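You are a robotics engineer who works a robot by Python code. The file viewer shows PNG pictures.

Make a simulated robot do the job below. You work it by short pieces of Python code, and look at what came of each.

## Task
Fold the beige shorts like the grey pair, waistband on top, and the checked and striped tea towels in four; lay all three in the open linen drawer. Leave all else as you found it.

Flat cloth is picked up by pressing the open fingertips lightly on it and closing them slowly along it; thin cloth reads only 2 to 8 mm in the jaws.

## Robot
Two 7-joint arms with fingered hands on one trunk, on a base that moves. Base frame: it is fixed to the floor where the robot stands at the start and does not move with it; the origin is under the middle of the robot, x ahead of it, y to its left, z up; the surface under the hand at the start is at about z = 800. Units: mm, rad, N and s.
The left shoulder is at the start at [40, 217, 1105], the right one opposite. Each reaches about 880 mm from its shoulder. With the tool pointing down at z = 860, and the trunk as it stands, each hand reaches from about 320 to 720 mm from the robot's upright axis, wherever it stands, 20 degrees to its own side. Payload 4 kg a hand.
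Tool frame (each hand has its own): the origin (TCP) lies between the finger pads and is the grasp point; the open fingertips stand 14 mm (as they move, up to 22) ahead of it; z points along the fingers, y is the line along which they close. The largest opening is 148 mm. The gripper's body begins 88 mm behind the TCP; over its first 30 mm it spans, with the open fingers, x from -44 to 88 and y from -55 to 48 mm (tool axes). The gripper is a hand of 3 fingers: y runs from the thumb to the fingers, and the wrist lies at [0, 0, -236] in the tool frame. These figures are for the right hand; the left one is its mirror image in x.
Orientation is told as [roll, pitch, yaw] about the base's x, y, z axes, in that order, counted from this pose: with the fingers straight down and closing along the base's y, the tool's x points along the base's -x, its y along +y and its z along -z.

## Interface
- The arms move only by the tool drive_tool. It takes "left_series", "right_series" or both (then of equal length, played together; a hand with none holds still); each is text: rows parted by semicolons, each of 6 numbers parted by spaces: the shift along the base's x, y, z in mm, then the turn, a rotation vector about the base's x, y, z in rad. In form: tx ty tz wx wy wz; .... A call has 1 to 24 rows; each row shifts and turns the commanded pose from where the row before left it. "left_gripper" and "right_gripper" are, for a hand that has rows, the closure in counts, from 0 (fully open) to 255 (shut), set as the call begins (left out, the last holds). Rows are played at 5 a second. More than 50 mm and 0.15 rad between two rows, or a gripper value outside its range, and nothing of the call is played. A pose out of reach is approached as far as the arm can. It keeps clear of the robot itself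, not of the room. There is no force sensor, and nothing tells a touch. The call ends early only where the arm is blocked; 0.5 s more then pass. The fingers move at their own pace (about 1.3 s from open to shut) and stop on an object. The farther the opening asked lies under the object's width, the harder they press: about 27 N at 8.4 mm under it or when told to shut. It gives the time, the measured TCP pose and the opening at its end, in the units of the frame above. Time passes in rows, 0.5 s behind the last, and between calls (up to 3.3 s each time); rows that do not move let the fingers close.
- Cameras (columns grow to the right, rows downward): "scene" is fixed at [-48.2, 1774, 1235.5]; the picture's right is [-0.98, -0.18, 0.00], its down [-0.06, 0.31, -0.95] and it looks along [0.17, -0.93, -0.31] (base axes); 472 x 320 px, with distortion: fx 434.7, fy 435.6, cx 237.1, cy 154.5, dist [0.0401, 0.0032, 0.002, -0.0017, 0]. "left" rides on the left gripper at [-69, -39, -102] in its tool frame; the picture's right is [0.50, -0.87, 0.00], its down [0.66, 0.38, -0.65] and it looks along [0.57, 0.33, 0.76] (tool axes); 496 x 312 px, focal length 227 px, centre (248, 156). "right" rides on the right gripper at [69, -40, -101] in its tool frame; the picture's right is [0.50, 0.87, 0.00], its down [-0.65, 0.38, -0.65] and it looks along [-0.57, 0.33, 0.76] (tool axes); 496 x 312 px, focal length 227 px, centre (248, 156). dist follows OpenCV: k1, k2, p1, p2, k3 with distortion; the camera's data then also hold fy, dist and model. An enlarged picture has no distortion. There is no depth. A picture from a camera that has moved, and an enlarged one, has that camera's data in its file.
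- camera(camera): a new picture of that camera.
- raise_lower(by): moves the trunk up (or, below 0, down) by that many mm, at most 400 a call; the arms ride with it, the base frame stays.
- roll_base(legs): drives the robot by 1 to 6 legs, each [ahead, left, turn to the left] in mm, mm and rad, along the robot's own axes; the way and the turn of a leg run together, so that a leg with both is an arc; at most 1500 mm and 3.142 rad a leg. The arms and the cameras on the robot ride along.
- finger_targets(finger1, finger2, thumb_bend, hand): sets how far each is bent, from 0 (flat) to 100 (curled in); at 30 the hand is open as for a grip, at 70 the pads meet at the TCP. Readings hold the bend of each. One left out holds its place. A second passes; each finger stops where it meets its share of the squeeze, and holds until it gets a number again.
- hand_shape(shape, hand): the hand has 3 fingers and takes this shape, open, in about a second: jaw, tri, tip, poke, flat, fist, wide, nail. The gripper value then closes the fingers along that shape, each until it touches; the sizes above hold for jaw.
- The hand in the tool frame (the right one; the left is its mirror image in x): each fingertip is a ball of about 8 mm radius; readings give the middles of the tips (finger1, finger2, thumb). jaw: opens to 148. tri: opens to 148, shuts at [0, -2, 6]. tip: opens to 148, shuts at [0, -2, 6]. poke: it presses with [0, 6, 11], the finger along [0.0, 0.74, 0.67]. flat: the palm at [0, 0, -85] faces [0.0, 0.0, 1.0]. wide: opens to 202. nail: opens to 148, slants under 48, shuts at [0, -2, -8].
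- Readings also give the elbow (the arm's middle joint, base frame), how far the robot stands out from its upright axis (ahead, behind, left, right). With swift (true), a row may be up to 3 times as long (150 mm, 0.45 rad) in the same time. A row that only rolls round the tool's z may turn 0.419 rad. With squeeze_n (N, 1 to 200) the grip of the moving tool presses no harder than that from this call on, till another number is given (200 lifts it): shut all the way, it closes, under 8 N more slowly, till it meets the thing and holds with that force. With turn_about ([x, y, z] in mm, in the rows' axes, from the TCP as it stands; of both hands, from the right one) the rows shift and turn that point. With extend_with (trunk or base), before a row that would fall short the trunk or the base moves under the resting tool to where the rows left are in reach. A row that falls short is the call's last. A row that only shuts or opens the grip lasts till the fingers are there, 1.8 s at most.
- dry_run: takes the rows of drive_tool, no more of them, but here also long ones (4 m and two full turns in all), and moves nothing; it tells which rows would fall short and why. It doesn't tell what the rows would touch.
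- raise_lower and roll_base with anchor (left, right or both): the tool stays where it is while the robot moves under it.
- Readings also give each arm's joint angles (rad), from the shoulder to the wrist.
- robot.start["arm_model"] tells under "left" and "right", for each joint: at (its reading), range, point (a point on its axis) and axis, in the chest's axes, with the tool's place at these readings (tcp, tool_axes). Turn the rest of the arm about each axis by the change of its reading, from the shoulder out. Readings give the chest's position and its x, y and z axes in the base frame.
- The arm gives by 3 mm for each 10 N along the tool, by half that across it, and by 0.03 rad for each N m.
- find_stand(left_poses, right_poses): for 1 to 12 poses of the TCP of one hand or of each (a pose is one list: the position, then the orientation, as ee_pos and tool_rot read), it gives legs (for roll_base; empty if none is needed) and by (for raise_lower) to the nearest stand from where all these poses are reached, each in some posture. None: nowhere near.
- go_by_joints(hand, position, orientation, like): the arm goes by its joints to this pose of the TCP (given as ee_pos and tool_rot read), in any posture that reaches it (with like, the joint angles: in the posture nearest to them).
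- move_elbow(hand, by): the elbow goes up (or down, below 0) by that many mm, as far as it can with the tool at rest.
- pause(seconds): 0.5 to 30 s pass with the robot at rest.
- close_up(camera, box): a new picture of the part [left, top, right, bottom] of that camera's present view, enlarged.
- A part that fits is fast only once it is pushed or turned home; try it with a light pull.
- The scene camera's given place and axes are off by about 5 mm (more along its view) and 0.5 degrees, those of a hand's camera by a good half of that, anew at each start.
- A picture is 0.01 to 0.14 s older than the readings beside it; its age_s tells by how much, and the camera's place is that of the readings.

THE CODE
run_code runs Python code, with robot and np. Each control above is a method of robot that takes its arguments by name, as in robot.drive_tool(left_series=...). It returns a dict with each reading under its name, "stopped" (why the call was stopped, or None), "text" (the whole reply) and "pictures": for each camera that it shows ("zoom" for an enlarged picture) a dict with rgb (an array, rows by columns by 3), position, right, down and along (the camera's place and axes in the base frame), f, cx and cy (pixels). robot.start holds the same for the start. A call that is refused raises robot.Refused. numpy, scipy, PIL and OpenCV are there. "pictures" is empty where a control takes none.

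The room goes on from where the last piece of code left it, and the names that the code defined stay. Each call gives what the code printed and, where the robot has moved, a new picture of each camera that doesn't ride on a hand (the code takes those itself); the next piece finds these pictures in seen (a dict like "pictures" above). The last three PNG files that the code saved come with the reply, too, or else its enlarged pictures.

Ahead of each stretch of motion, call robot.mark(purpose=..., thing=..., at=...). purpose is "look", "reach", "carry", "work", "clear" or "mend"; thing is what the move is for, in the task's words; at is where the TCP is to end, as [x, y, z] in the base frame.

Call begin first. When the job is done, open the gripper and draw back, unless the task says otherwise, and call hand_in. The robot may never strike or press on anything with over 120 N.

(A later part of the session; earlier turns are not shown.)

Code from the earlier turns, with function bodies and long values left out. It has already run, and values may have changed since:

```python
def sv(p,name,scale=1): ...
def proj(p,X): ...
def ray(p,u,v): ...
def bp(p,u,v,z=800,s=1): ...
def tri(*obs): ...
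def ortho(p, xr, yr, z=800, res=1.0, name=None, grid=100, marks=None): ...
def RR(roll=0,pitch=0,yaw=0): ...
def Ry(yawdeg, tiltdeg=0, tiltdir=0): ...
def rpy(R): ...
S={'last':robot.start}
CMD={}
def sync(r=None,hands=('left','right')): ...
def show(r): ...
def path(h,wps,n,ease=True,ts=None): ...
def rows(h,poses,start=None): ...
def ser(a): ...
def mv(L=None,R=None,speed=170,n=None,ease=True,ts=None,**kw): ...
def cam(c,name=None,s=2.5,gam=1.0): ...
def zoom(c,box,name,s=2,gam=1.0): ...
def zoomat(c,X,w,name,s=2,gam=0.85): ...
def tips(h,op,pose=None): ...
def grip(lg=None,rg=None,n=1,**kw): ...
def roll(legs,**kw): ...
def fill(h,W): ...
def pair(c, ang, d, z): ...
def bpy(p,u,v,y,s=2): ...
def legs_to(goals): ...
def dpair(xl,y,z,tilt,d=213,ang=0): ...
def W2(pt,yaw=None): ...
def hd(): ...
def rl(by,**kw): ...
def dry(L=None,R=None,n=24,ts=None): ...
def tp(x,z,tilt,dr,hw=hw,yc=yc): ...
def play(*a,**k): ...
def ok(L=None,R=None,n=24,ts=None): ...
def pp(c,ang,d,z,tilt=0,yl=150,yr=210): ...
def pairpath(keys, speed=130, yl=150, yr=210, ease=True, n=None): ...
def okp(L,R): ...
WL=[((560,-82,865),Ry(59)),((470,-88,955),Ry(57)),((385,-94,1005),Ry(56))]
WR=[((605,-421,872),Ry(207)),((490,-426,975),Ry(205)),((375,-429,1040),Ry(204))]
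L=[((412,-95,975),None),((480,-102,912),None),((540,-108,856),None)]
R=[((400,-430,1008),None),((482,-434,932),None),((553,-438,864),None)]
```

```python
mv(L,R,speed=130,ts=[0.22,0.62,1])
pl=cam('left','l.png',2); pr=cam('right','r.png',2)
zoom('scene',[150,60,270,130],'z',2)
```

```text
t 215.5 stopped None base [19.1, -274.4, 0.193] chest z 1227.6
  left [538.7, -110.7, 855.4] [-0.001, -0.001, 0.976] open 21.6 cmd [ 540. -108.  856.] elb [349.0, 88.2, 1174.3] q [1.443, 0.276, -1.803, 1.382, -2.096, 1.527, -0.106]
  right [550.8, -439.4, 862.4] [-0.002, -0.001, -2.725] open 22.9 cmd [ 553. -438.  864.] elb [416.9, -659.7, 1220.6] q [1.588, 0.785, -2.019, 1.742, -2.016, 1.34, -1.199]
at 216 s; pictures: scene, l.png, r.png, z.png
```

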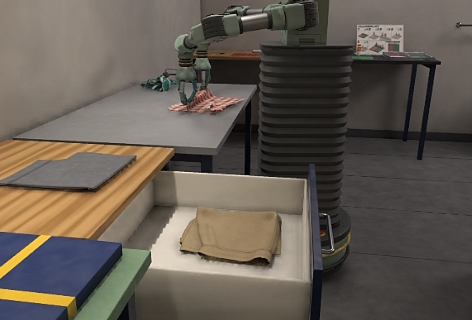

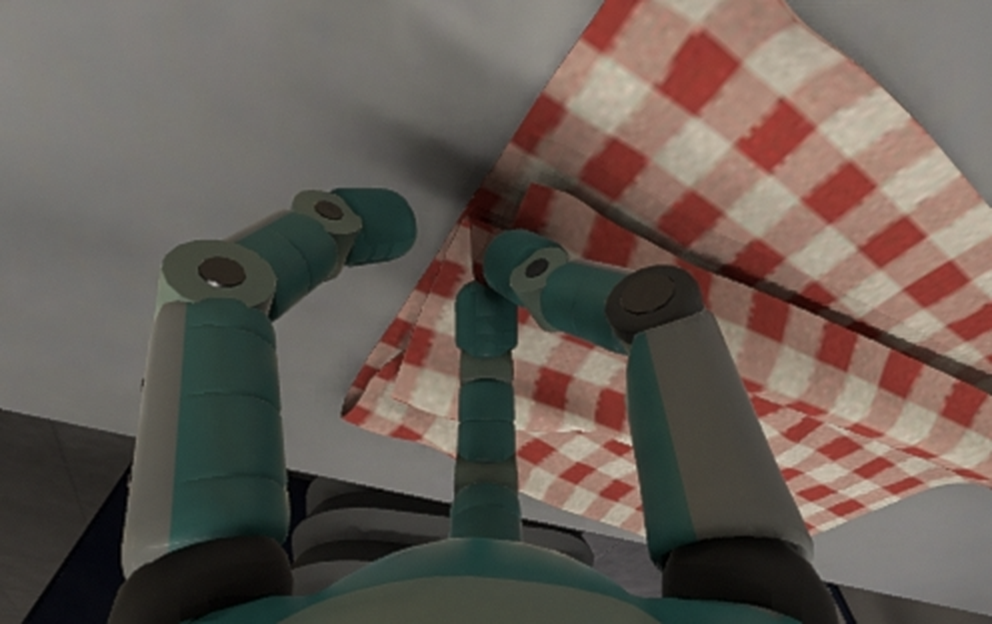

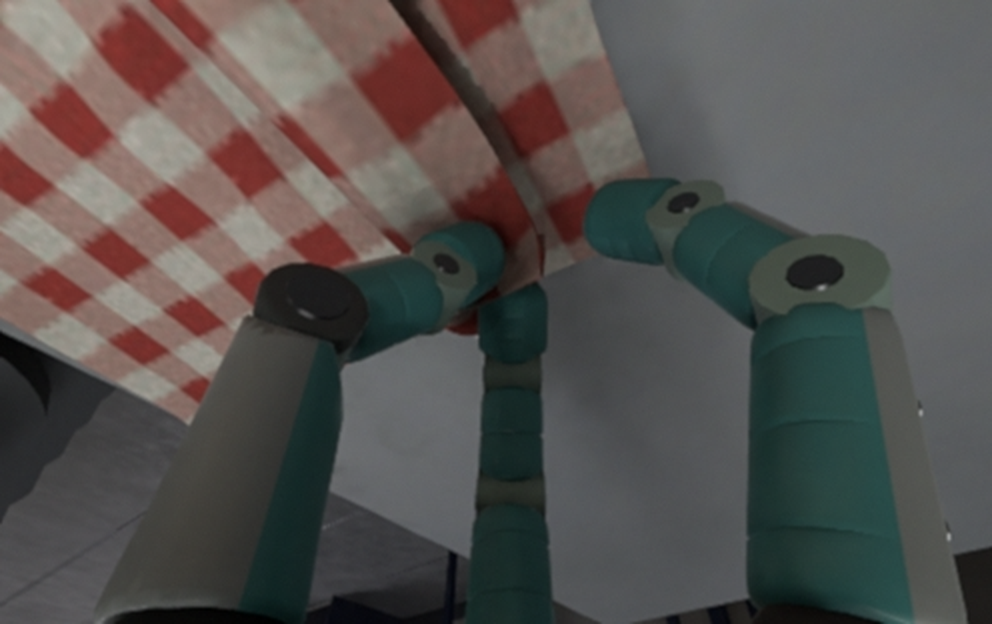

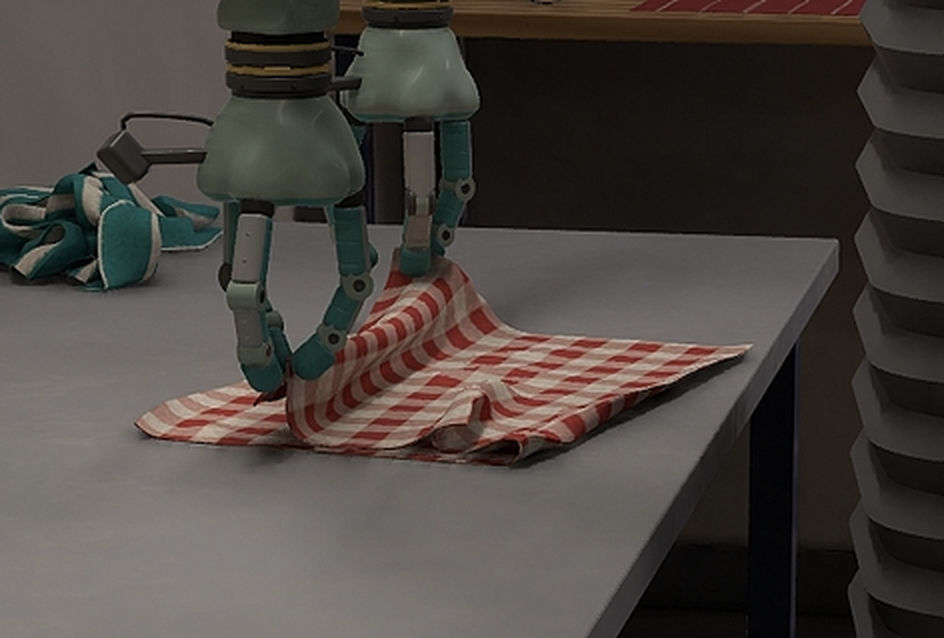

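```python
z=zoom('scene',[160,90,240,125],'z',2.2)
ortho(pl,(300,700),(-520,-40),801,0.6,'ol.png',50)
ortho(pr,(300,700),(-520,-40),801,0.6,'or.png',50)
```

```text
at 216 s; pictures: z.png, ol.png, or.png
```

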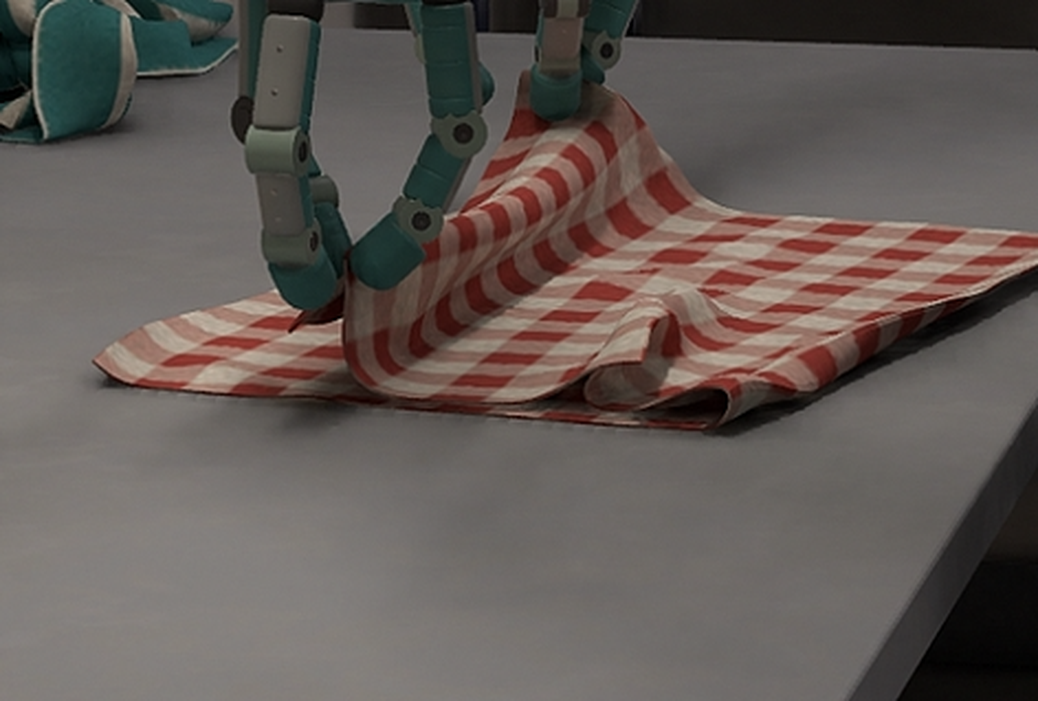

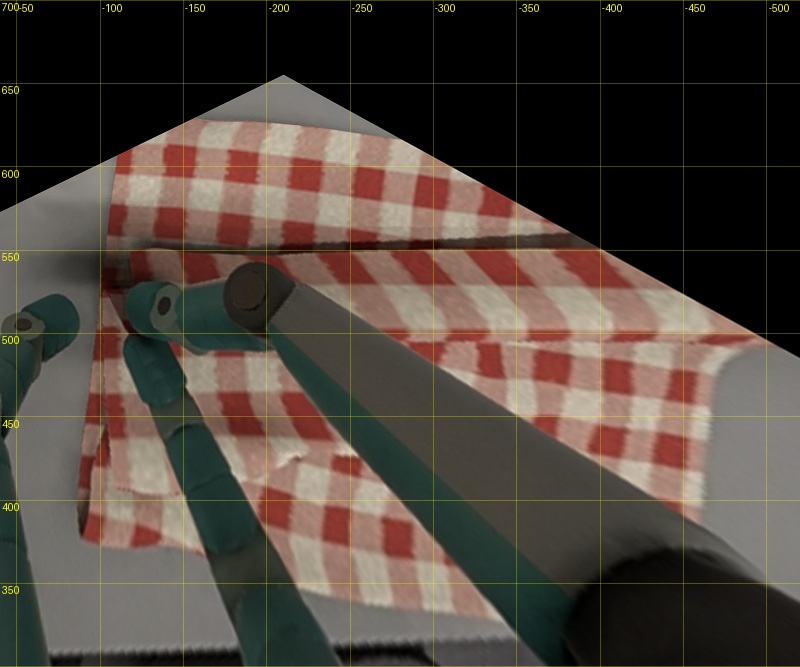

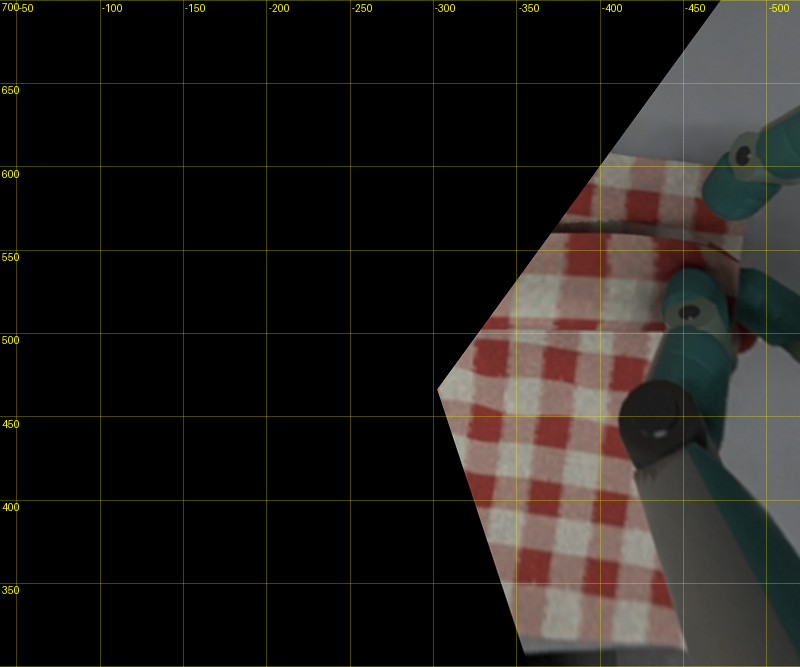

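```python
L=[((565,-110,836),None),((584,-111,825),None)]
R=[((579,-441,838),None),((596,-443,825),None)]
assert ok(L,R)
mv(L,R,speed=70,ts=[0.6,1])
pl=cam('left','l.png',2); pr=cam('right','r.png',2)
z=zoom('scene',[160,90,240,125],'z',2.2)
```

```text
t 217.1 stopped None base [19.1, -274.4, 0.193] chest z 1227.0
  left [581.6, -113.2, 824.1] [-0.001, -0.001, 0.976] open 21.6 cmd [ 584. -111.  825.] elb [363.2, 42.5, 1150.9] q [1.381, 0.148, -1.801, 1.049, -2.044, 1.482, -0.291]
  right [593.6, -444.5, 824.2] [-0.002, -0.001, -2.727] open 22.9 cmd [ 596. -443.  825.] elb [431.1, -633.8, 1195.0] q [1.494, 0.709, -2.002, 1.489, -1.95, 1.276, -1.347]
at 217 s; pictures: scene, l.png, r.png, z.png
```

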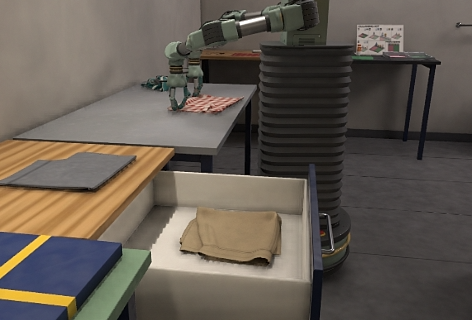

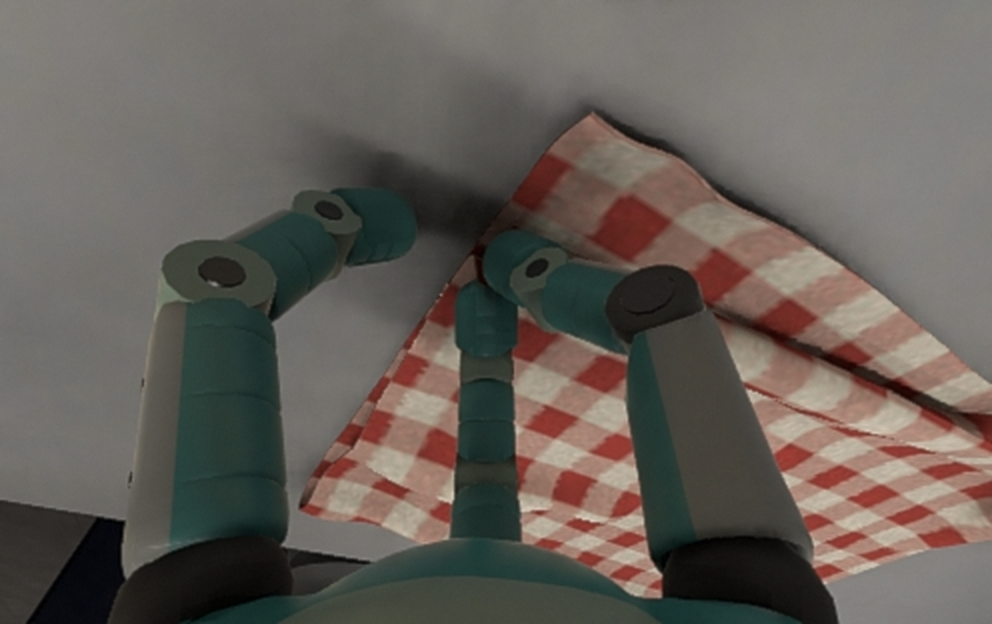

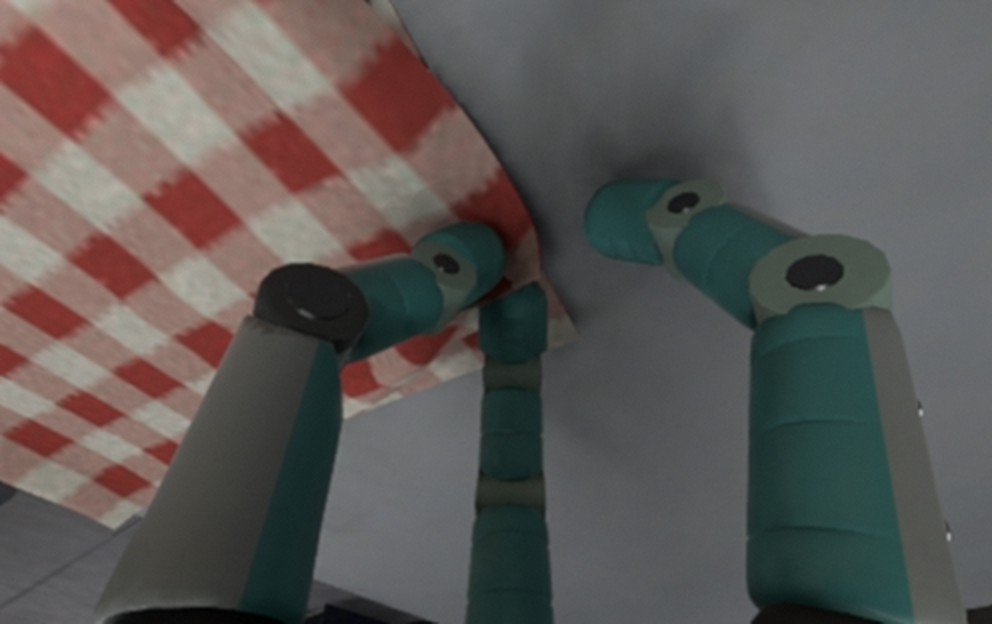

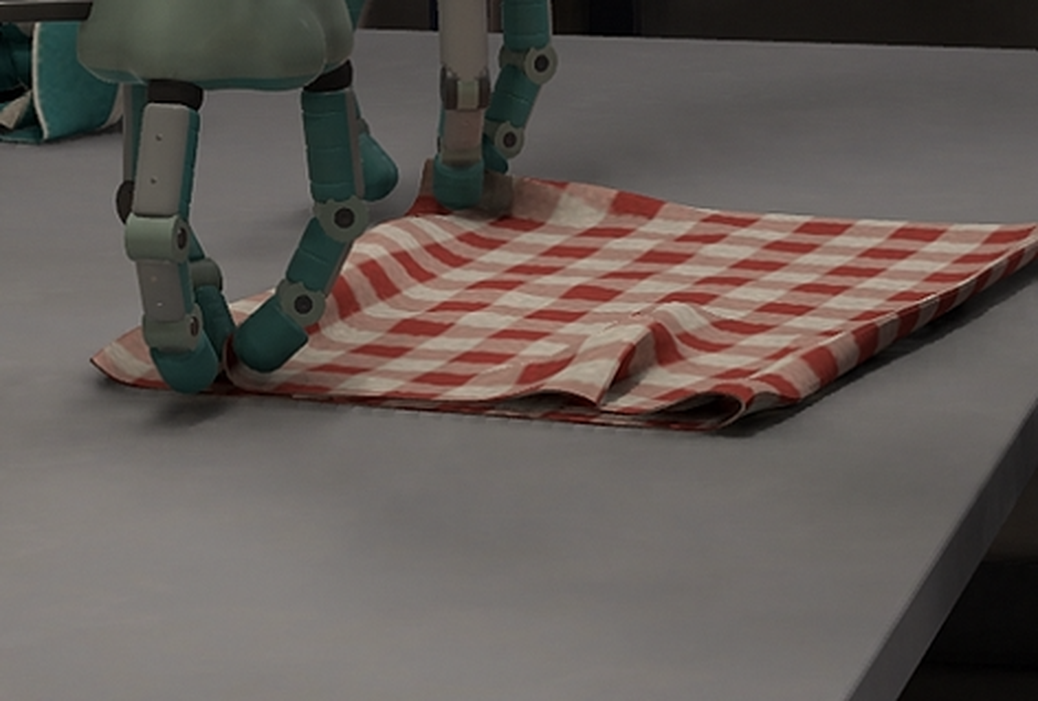

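```python
ortho(pl,(300,700),(-520,-40),802,0.6,'ol.png',50)
ortho(pr,(300,700),(-520,-40),802,0.6,'or.png',50)
z=zoom('left',[200,40,400,170],'zl',2)
```

```text
at 217 s; pictures: ol.png, or.png, zl.png
```

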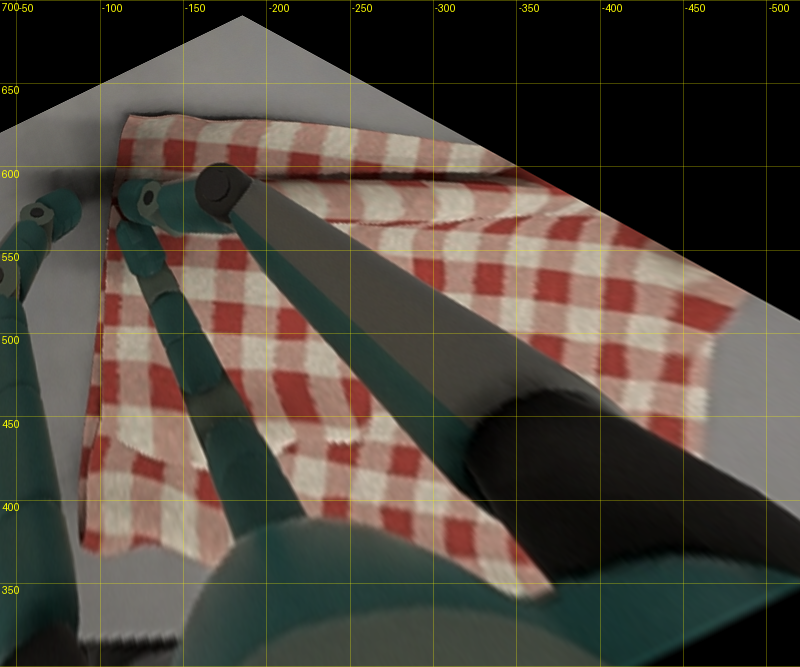

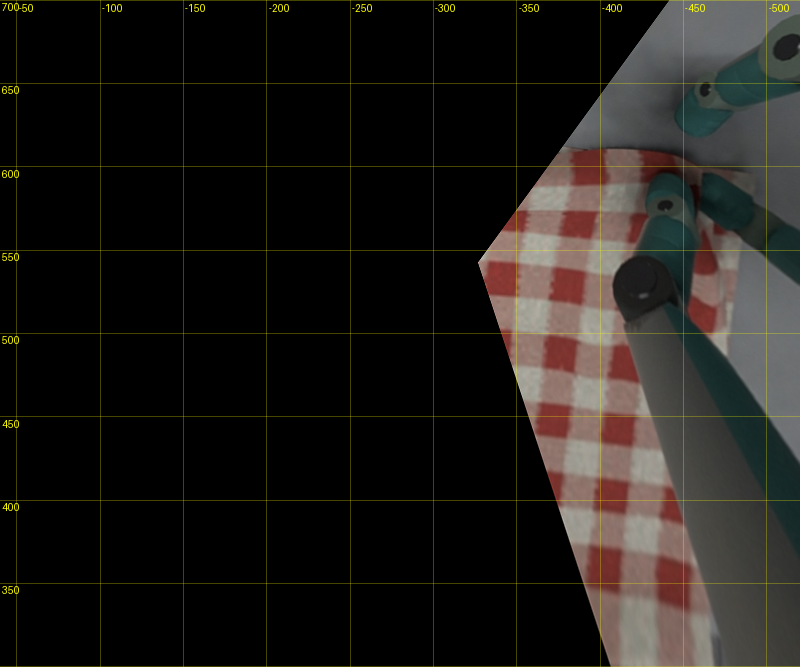

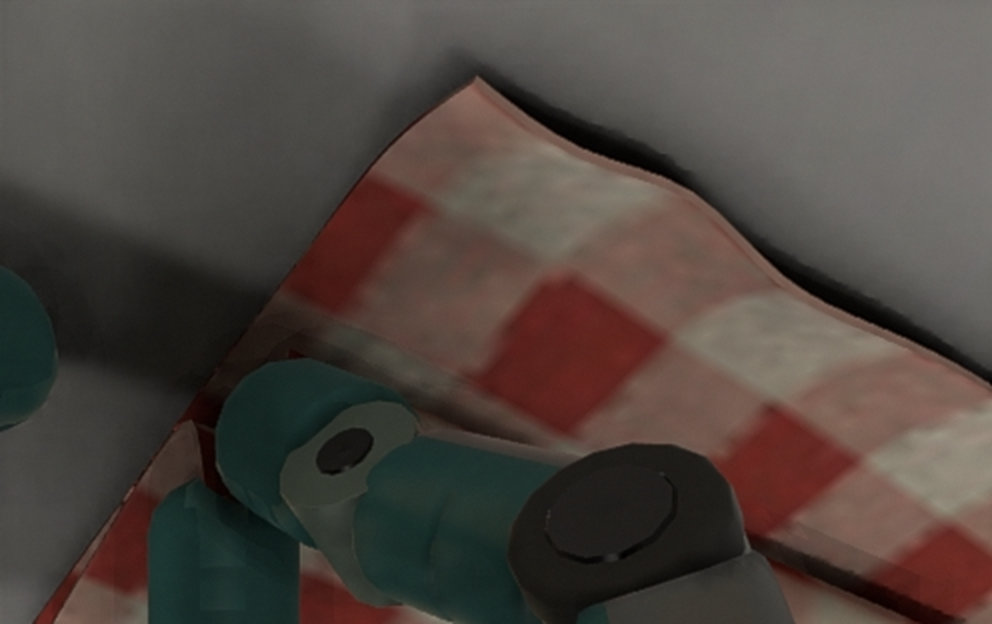

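```python
L=[((609,-112,825),None)]
R=[((597,-447,824),None)]
assert ok(L,R)
mv(L,R,speed=50)
pl=cam('left','l.png',2); pr=cam('right')
z=zoom('scene',[160,90,240,125],'z',2.2)
ortho(pl,(300,700),(-520,-40),802,0.6,'ol.png',50);
```

```text
t 218.1 stopped None base [19.1, -274.4, 0.193] chest z 1227.0
  left [607.8, -115.2, 824.1] [-0.001, 0.0, 0.976] open 21.6 cmd [ 609. -112.  825.] elb [367.4, 9.6, 1148.5] q [1.37, 0.066, -1.796, 0.845, -2.0, 1.492, -0.424]
  right [596.3, -449.1, 824.1] [-0.002, -0.001, -2.727] open 22.9 cmd [ 597. -447.  824.] elb [434.1, -637.3, 1192.0] q [1.496, 0.716, -2.002, 1.48, -1.944, 1.274, -1.361]
at 218 s; pictures: scene, l.png, z.png, ol.png
```

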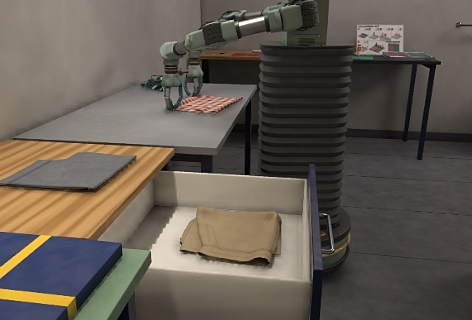

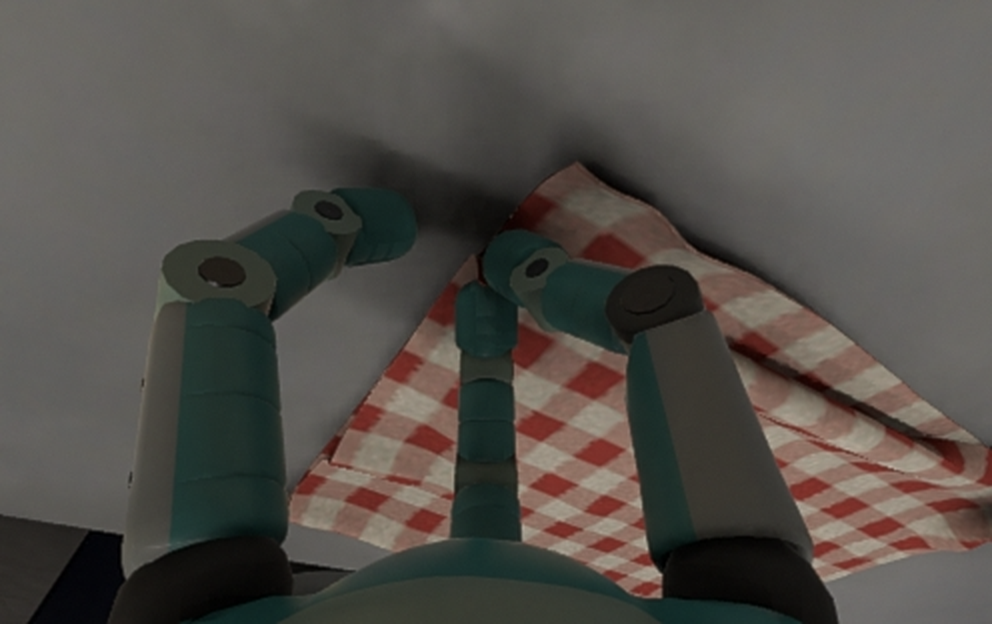

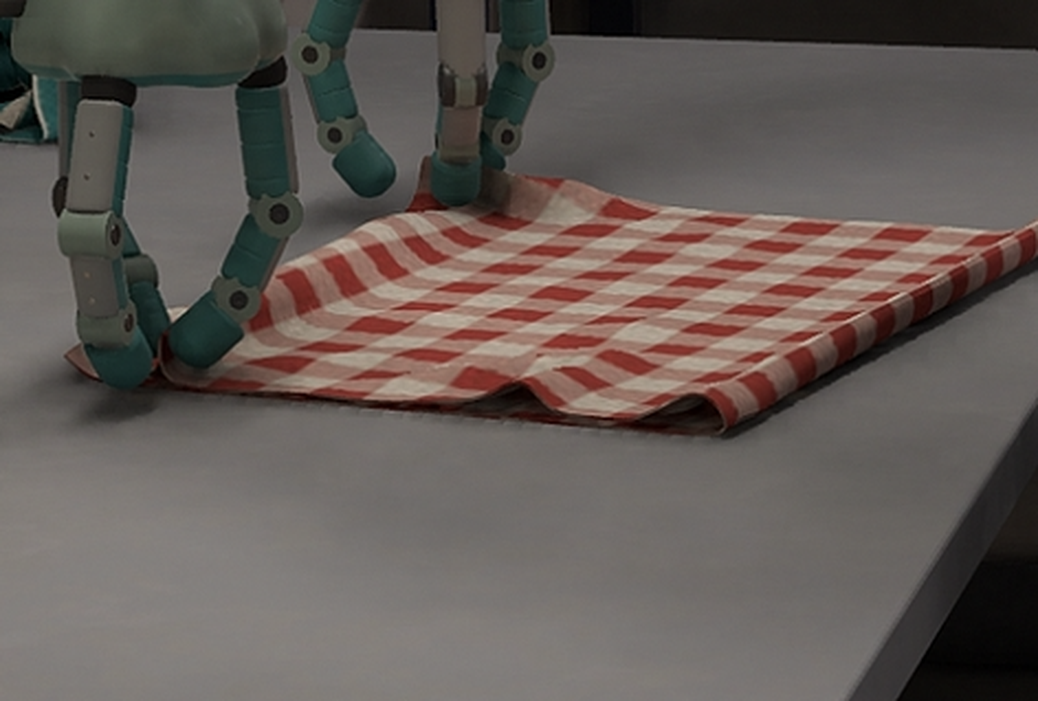

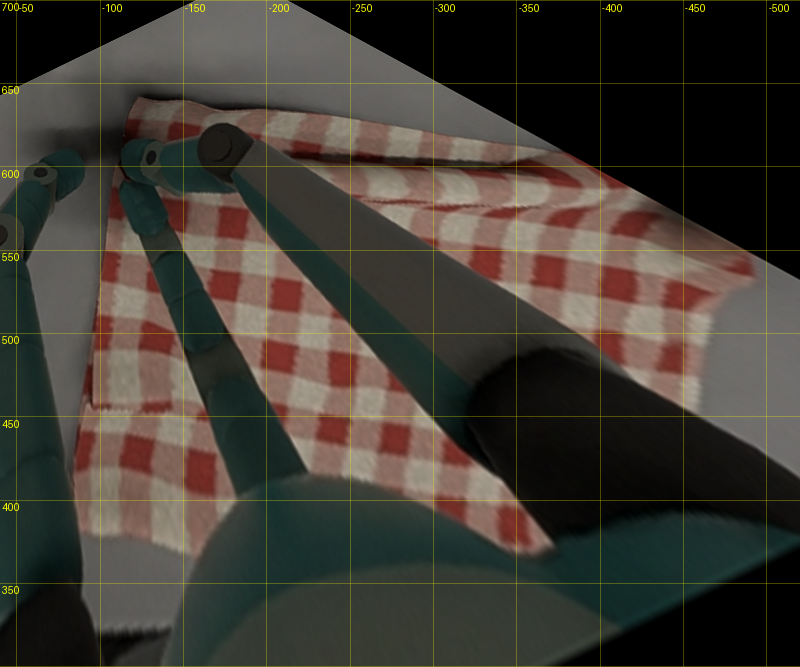

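```python
z=zoom('scene',[160,97,190,117],'z',2)
z=zoom('left',[230,70,496,240],'zl',2)
z=zoom('right',[120,0,330,180],'zr',2)
```

```text
at 218 s; pictures: z.png, zl.png, zr.png
```

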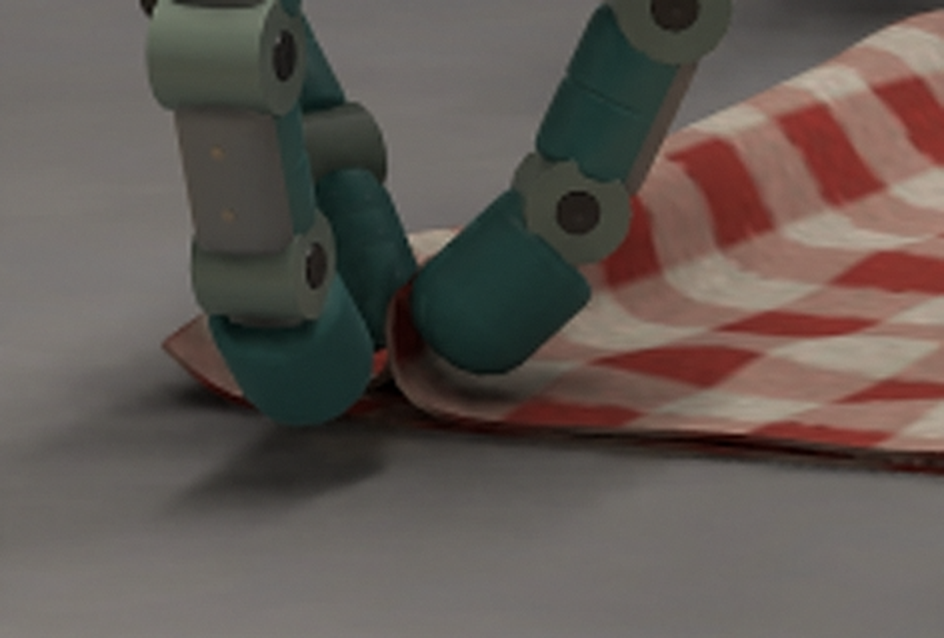

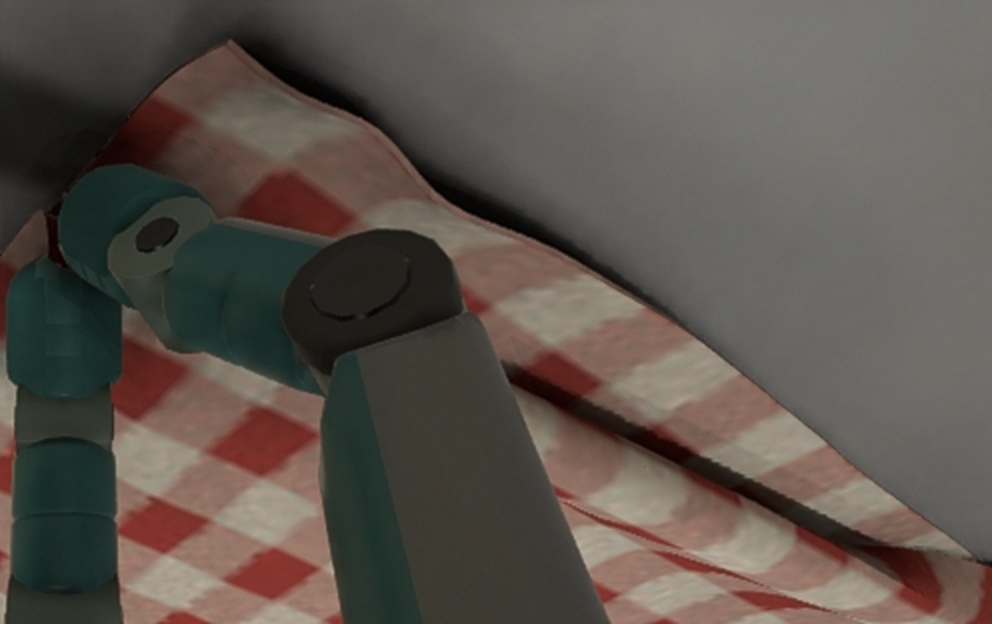

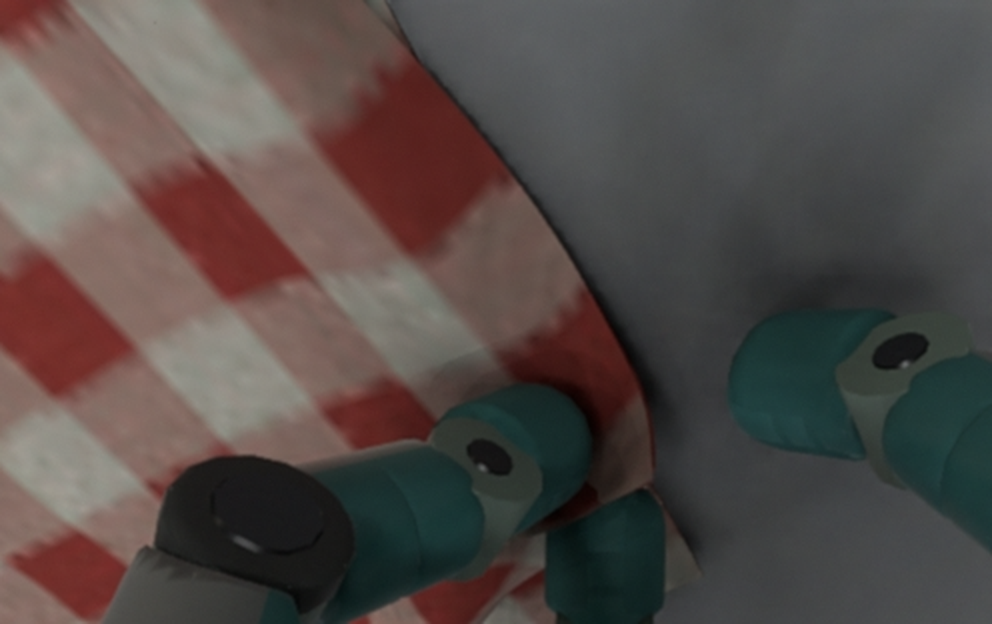

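```python
mv([((610,-112,840),None),((605,-112,832),None)],[((597,-447,825),None),((597,-448,824),None)],n=4,ease=False,ts=[.5,1])
z=zoom('scene',[160,97,190,117],'z0',1.5)
cam('left','l0.png',2);
```

```text
t 219.5 stopped None base [19.1, -274.4, 0.193] chest z 1227.0
  left [605.3, -113.1, 829.7] [-0.002, -0.001, 0.976] open 21.6 cmd [ 605. -112.  832.] elb [366.9, 15.9, 1152.5] q [1.386, 0.084, -1.799, 0.892, -2.005, 1.497, -0.396]
  right [596.6, -450.7, 823.2] [-0.002, -0.001, -2.727] open 22.9 cmd [ 597. -448.  824.] elb [427.3, -638.9, 1195.7] q [1.496, 0.717, -2.002, 1.48, -1.943, 1.274, -1.367]
at 219 s; pictures: scene, z0.png, l0.png
```

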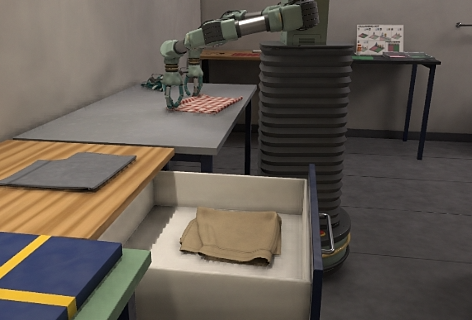

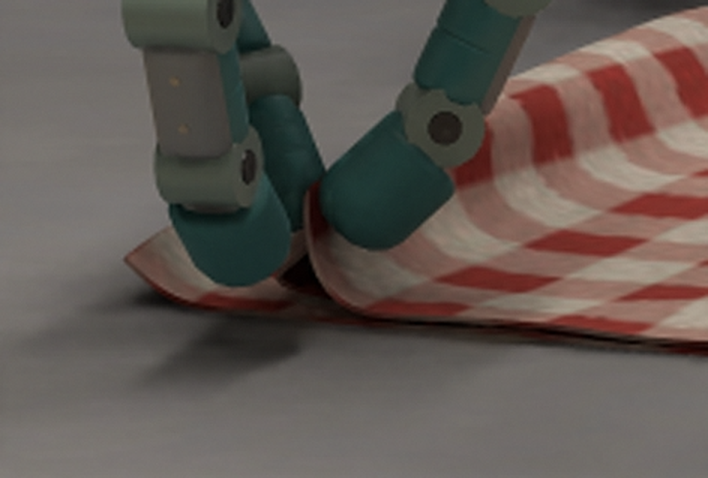

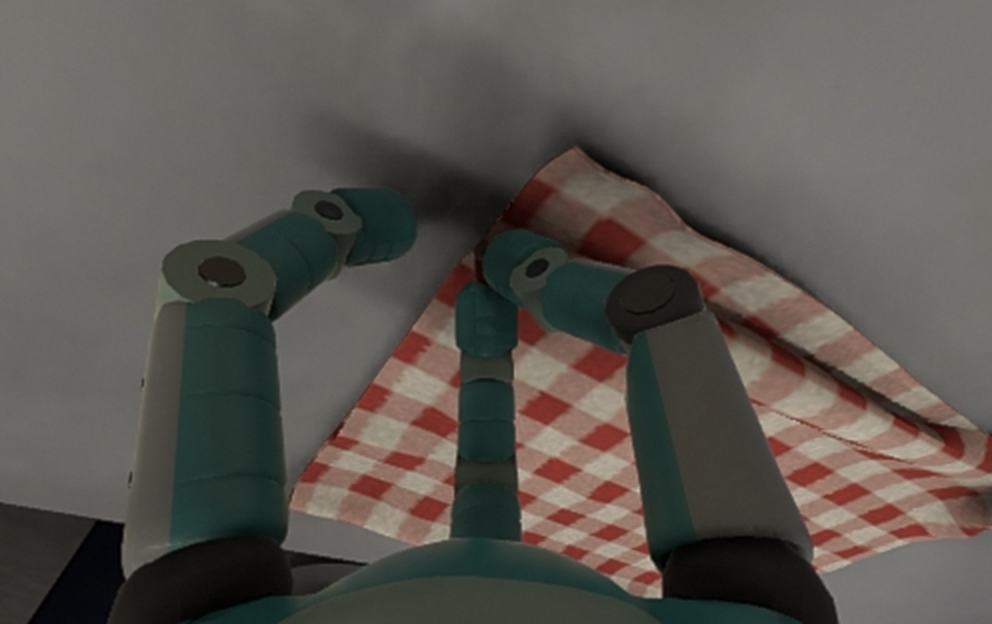

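```python
robot.mark(purpose='clear',thing='checked tea towel',at=[600,-112,880])
mv([((604,-112,832),None),((602,-112,836),None),((596,-112,875),None)],[((597,-448,824),None),((597,-448,828),None),((594,-444,870),None)],n=6,ease=False,ts=[2,3.5,6],lg=150,rg=150)
robot.mark(purpose='reach',thing='checked tea towel',at=[375,-280,900])
L=[((520,-150,925),Ry(90)),((385,-262,925),Ry(145))]
R=[((594,-400,915),None),((590,-320,925),Ry(205))]
assert ok(L,R)
mv(L,R,speed=200,lg=93,rg=93)
pl=cam('left','l.png',2); pr=cam('right','r.png',2)
z=zoom('scene',[160,90,245,125],'z',2.2)
```

```text
t 221.7 stopped None base [19.1, -274.4, 0.193] chest z 1226.9
  left [594.1, -114.2, 872.6] [-0.002, -0.001, 0.976] open 60.7 cmd [ 596. -112.  875.] elb [364.5, 39.4, 1180.8] q [1.468, 0.145, -1.798, 1.052, -2.004, 1.555, -0.332]
  right [593.4, -446.7, 870.0] [-0.002, -0.001, -2.727] open 61.6 cmd [ 594. -444.  870.] elb [425.5, -649.1, 1222.6] q [1.593, 0.747, -2.002, 1.562, -1.934, 1.358, -1.367]
t 225.4 stopped None base [19.1, -274.4, 0.193] chest z 1225.9
  left [384.1, -265.6, 923.9] [0.0, 0.001, 2.53] open 93.9 cmd [ 385. -262.  925.] elb [368.3, 14.7, 1150.9] q [1.36, 0.075, -1.566, 1.918, -2.44, 2.0, 1.937]
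  right [589.3, -320.3, 924.2] [-0.006, -0.002, -2.708] open 92.9 cmd [ 590. -320.  925.] elb [457.4, -554.8, 1254.1] q [1.676, 0.48, -1.962, 1.503, -1.871, 1.463, -1.246]
at 225 s; pictures: scene, l.png, r.png, z.png
```

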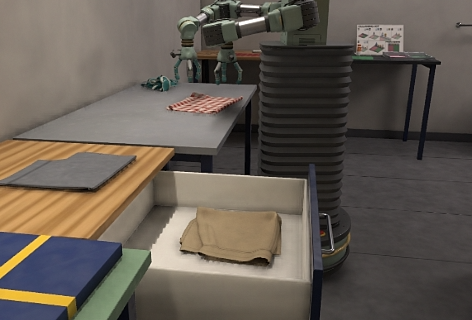

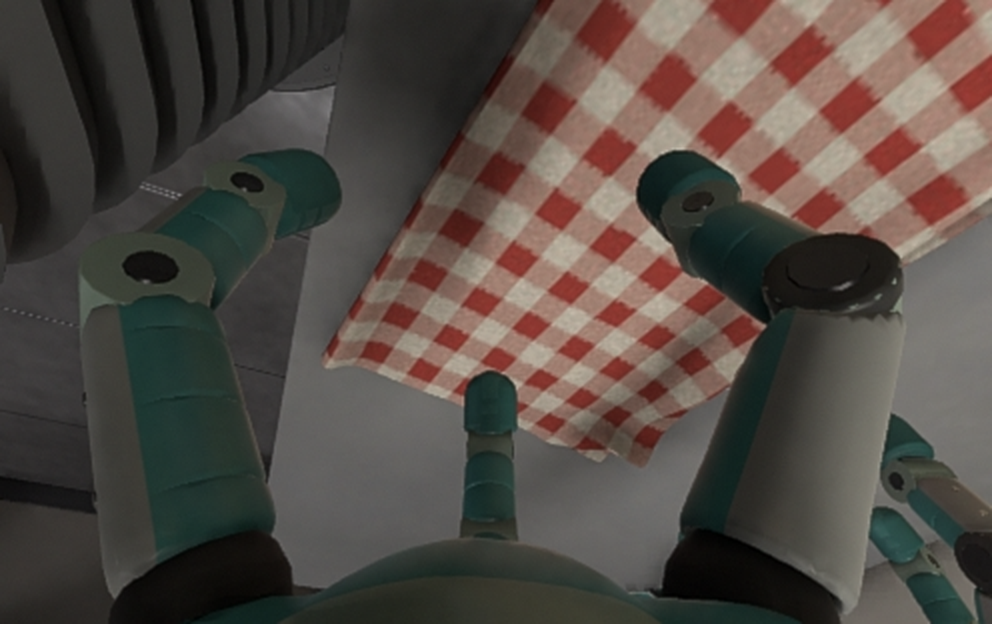

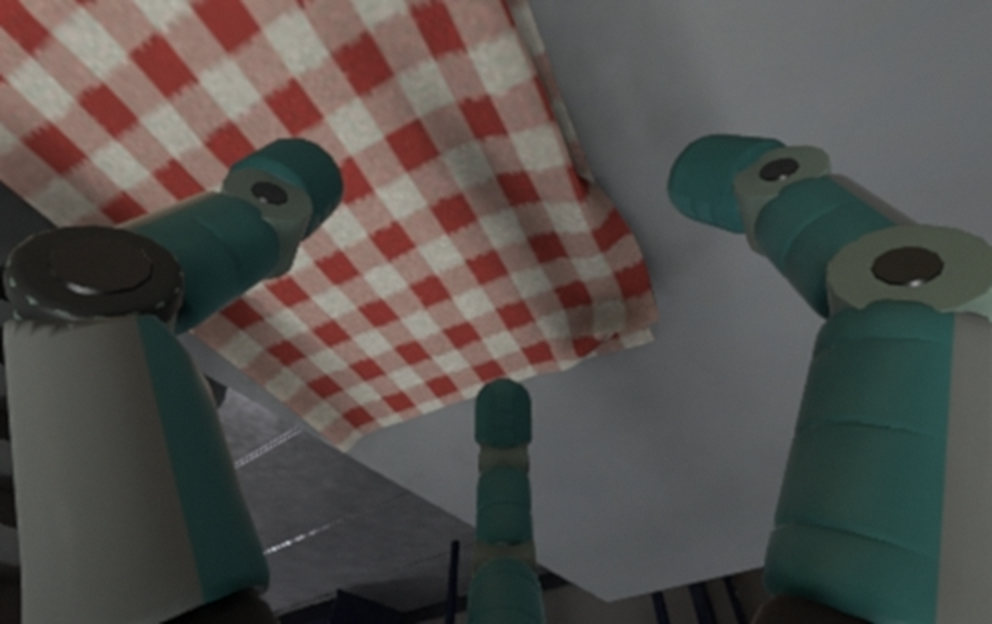

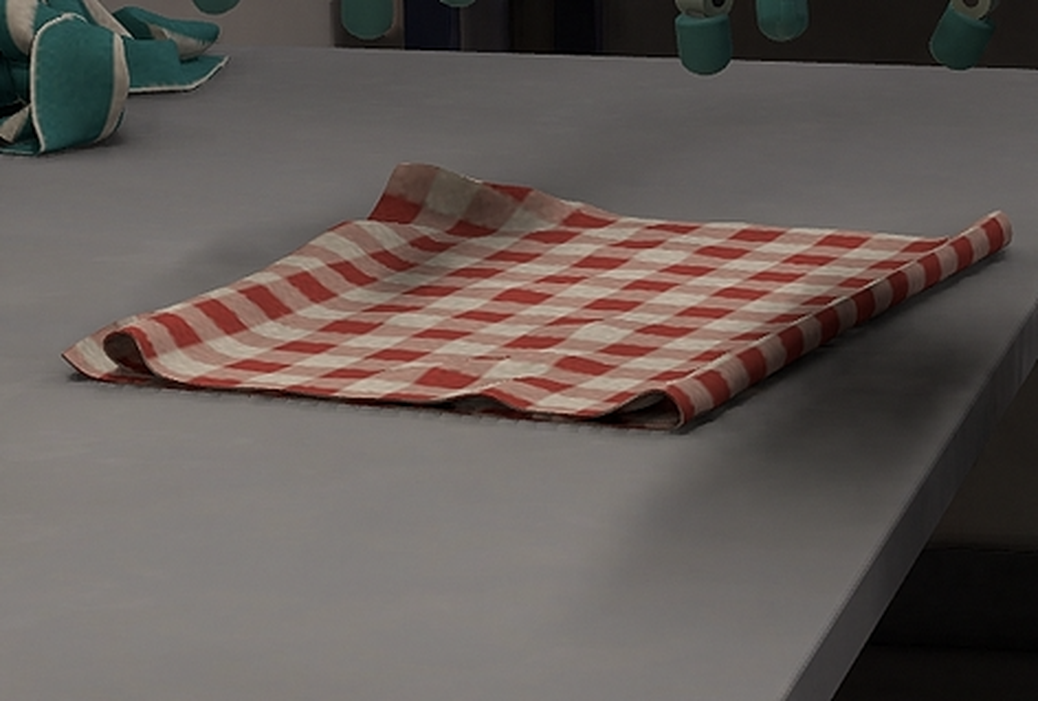

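```python
ortho(pl,(280,680),(-540,-40),803,0.6,'ol.png',50)
ortho(pr,(280,680),(-540,-40),803,0.6,'or.png',50)
z=zoom('scene',[160,97,200,121],'z',2)
```

```text
at 225 s; pictures: ol.png, or.png, z.png
```

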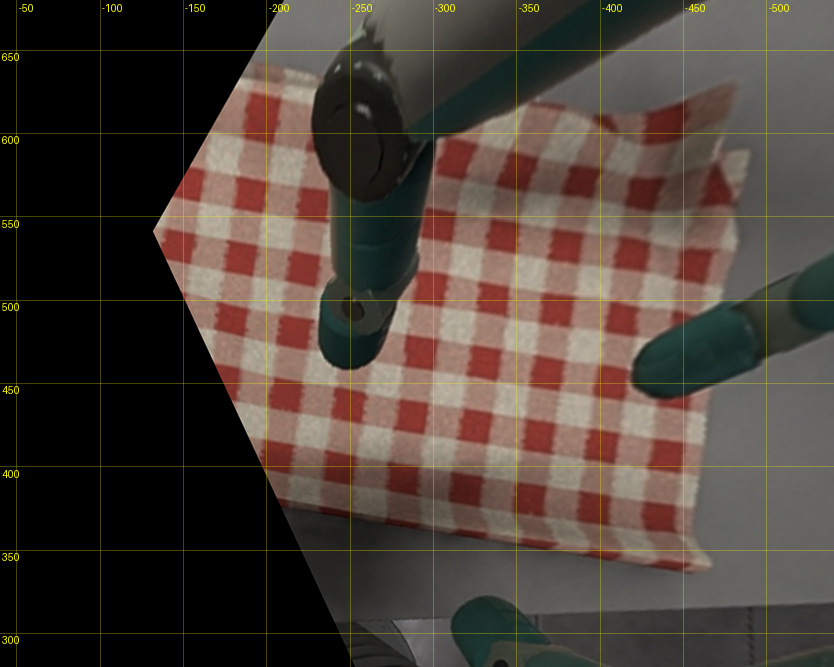

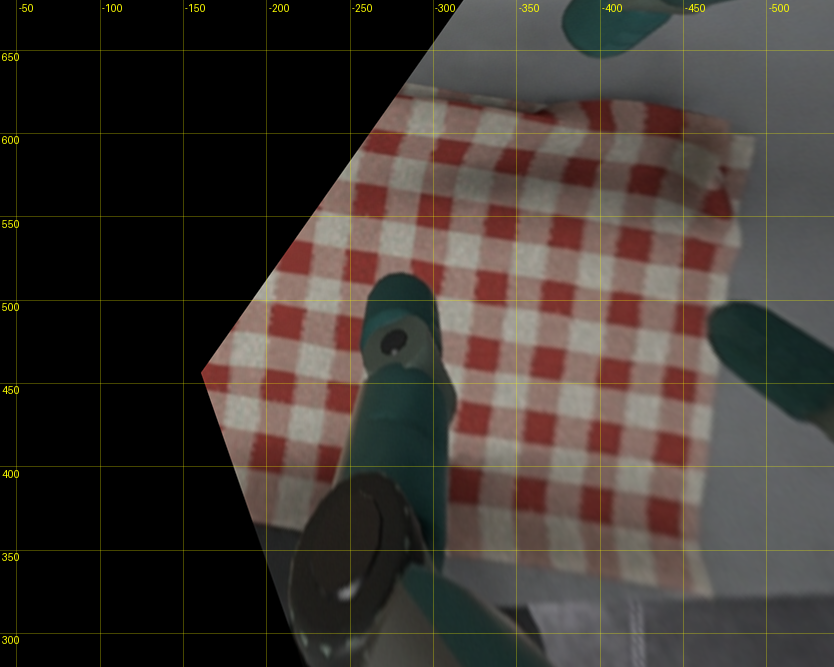

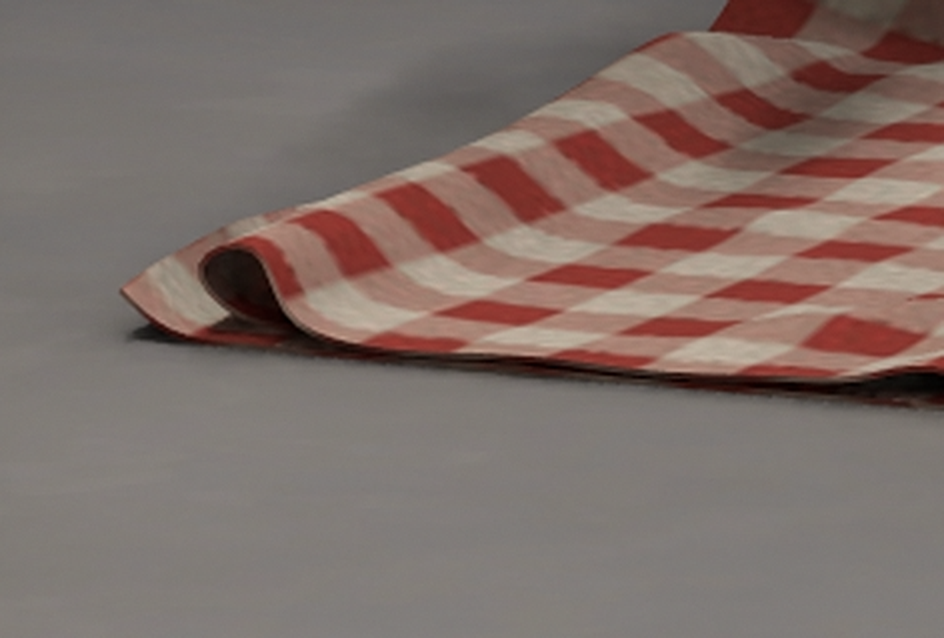

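```python
ang=-8.1
tl=np.array([393.,-273.4]); tr=np.array([583.,-300.6])
robot.mark(purpose='reach',thing='checked tea towel',at=[393,-273,813])
L=[((tl[0]+.5,tl[1]+2.5,870),Ry(150+ang)),((tl[0]+.5,tl[1]+2.5,836),None)]
R=[((tr[0]+.5,tr[1]+.5,870),Ry(210+ang)),((tr[0]+.5,tr[1]+.5,836),None)]
assert ok(L,R)
r=mv(L,R,speed=130)
for k in S['last']:
    if 'tip' in k or 'bend' in k: print(k,S['last'][k])
pl=cam('left','l.png',2); pr=cam('right','r.png',2)
```

```text
t 226.7 stopped None base [19.1, -274.4, 0.193] chest z 1225.9
  left [395.4, -271.1, 832.6] [-0.004, -0.005, 2.475] open 94.0 cmd [ 393.5 -270.9  836. ] elb [352.8, 2.0, 1096.9] q [1.216, 0.054, -1.679, 1.758, -2.529, 1.843, 1.859]
  right [582.1, -300.3, 835.9] [-0.004, 0.001, -2.76] open 92.9 cmd [ 583.5 -300.1  836. ] elb [460.0, -526.4, 1193.6] q [1.499, 0.403, -1.972, 1.407, -1.944, 1.337, -1.115]
left_bend [45.0, 45.0, 45.0]
left_fingertips [[-46.6, 29.2, 6.0], [49.0, 27.1, 5.3], [-0.6, -55.4, 5.5]]
right_bend [45.0, 45.0, 45.0]
right_fingertips [[48.3, 26.8, 5.4], [-47.0, 26.8, 6.5], [-0.2, -54.8, 6.3]]
at 227 s; pictures: scene, l.png, r.png
```

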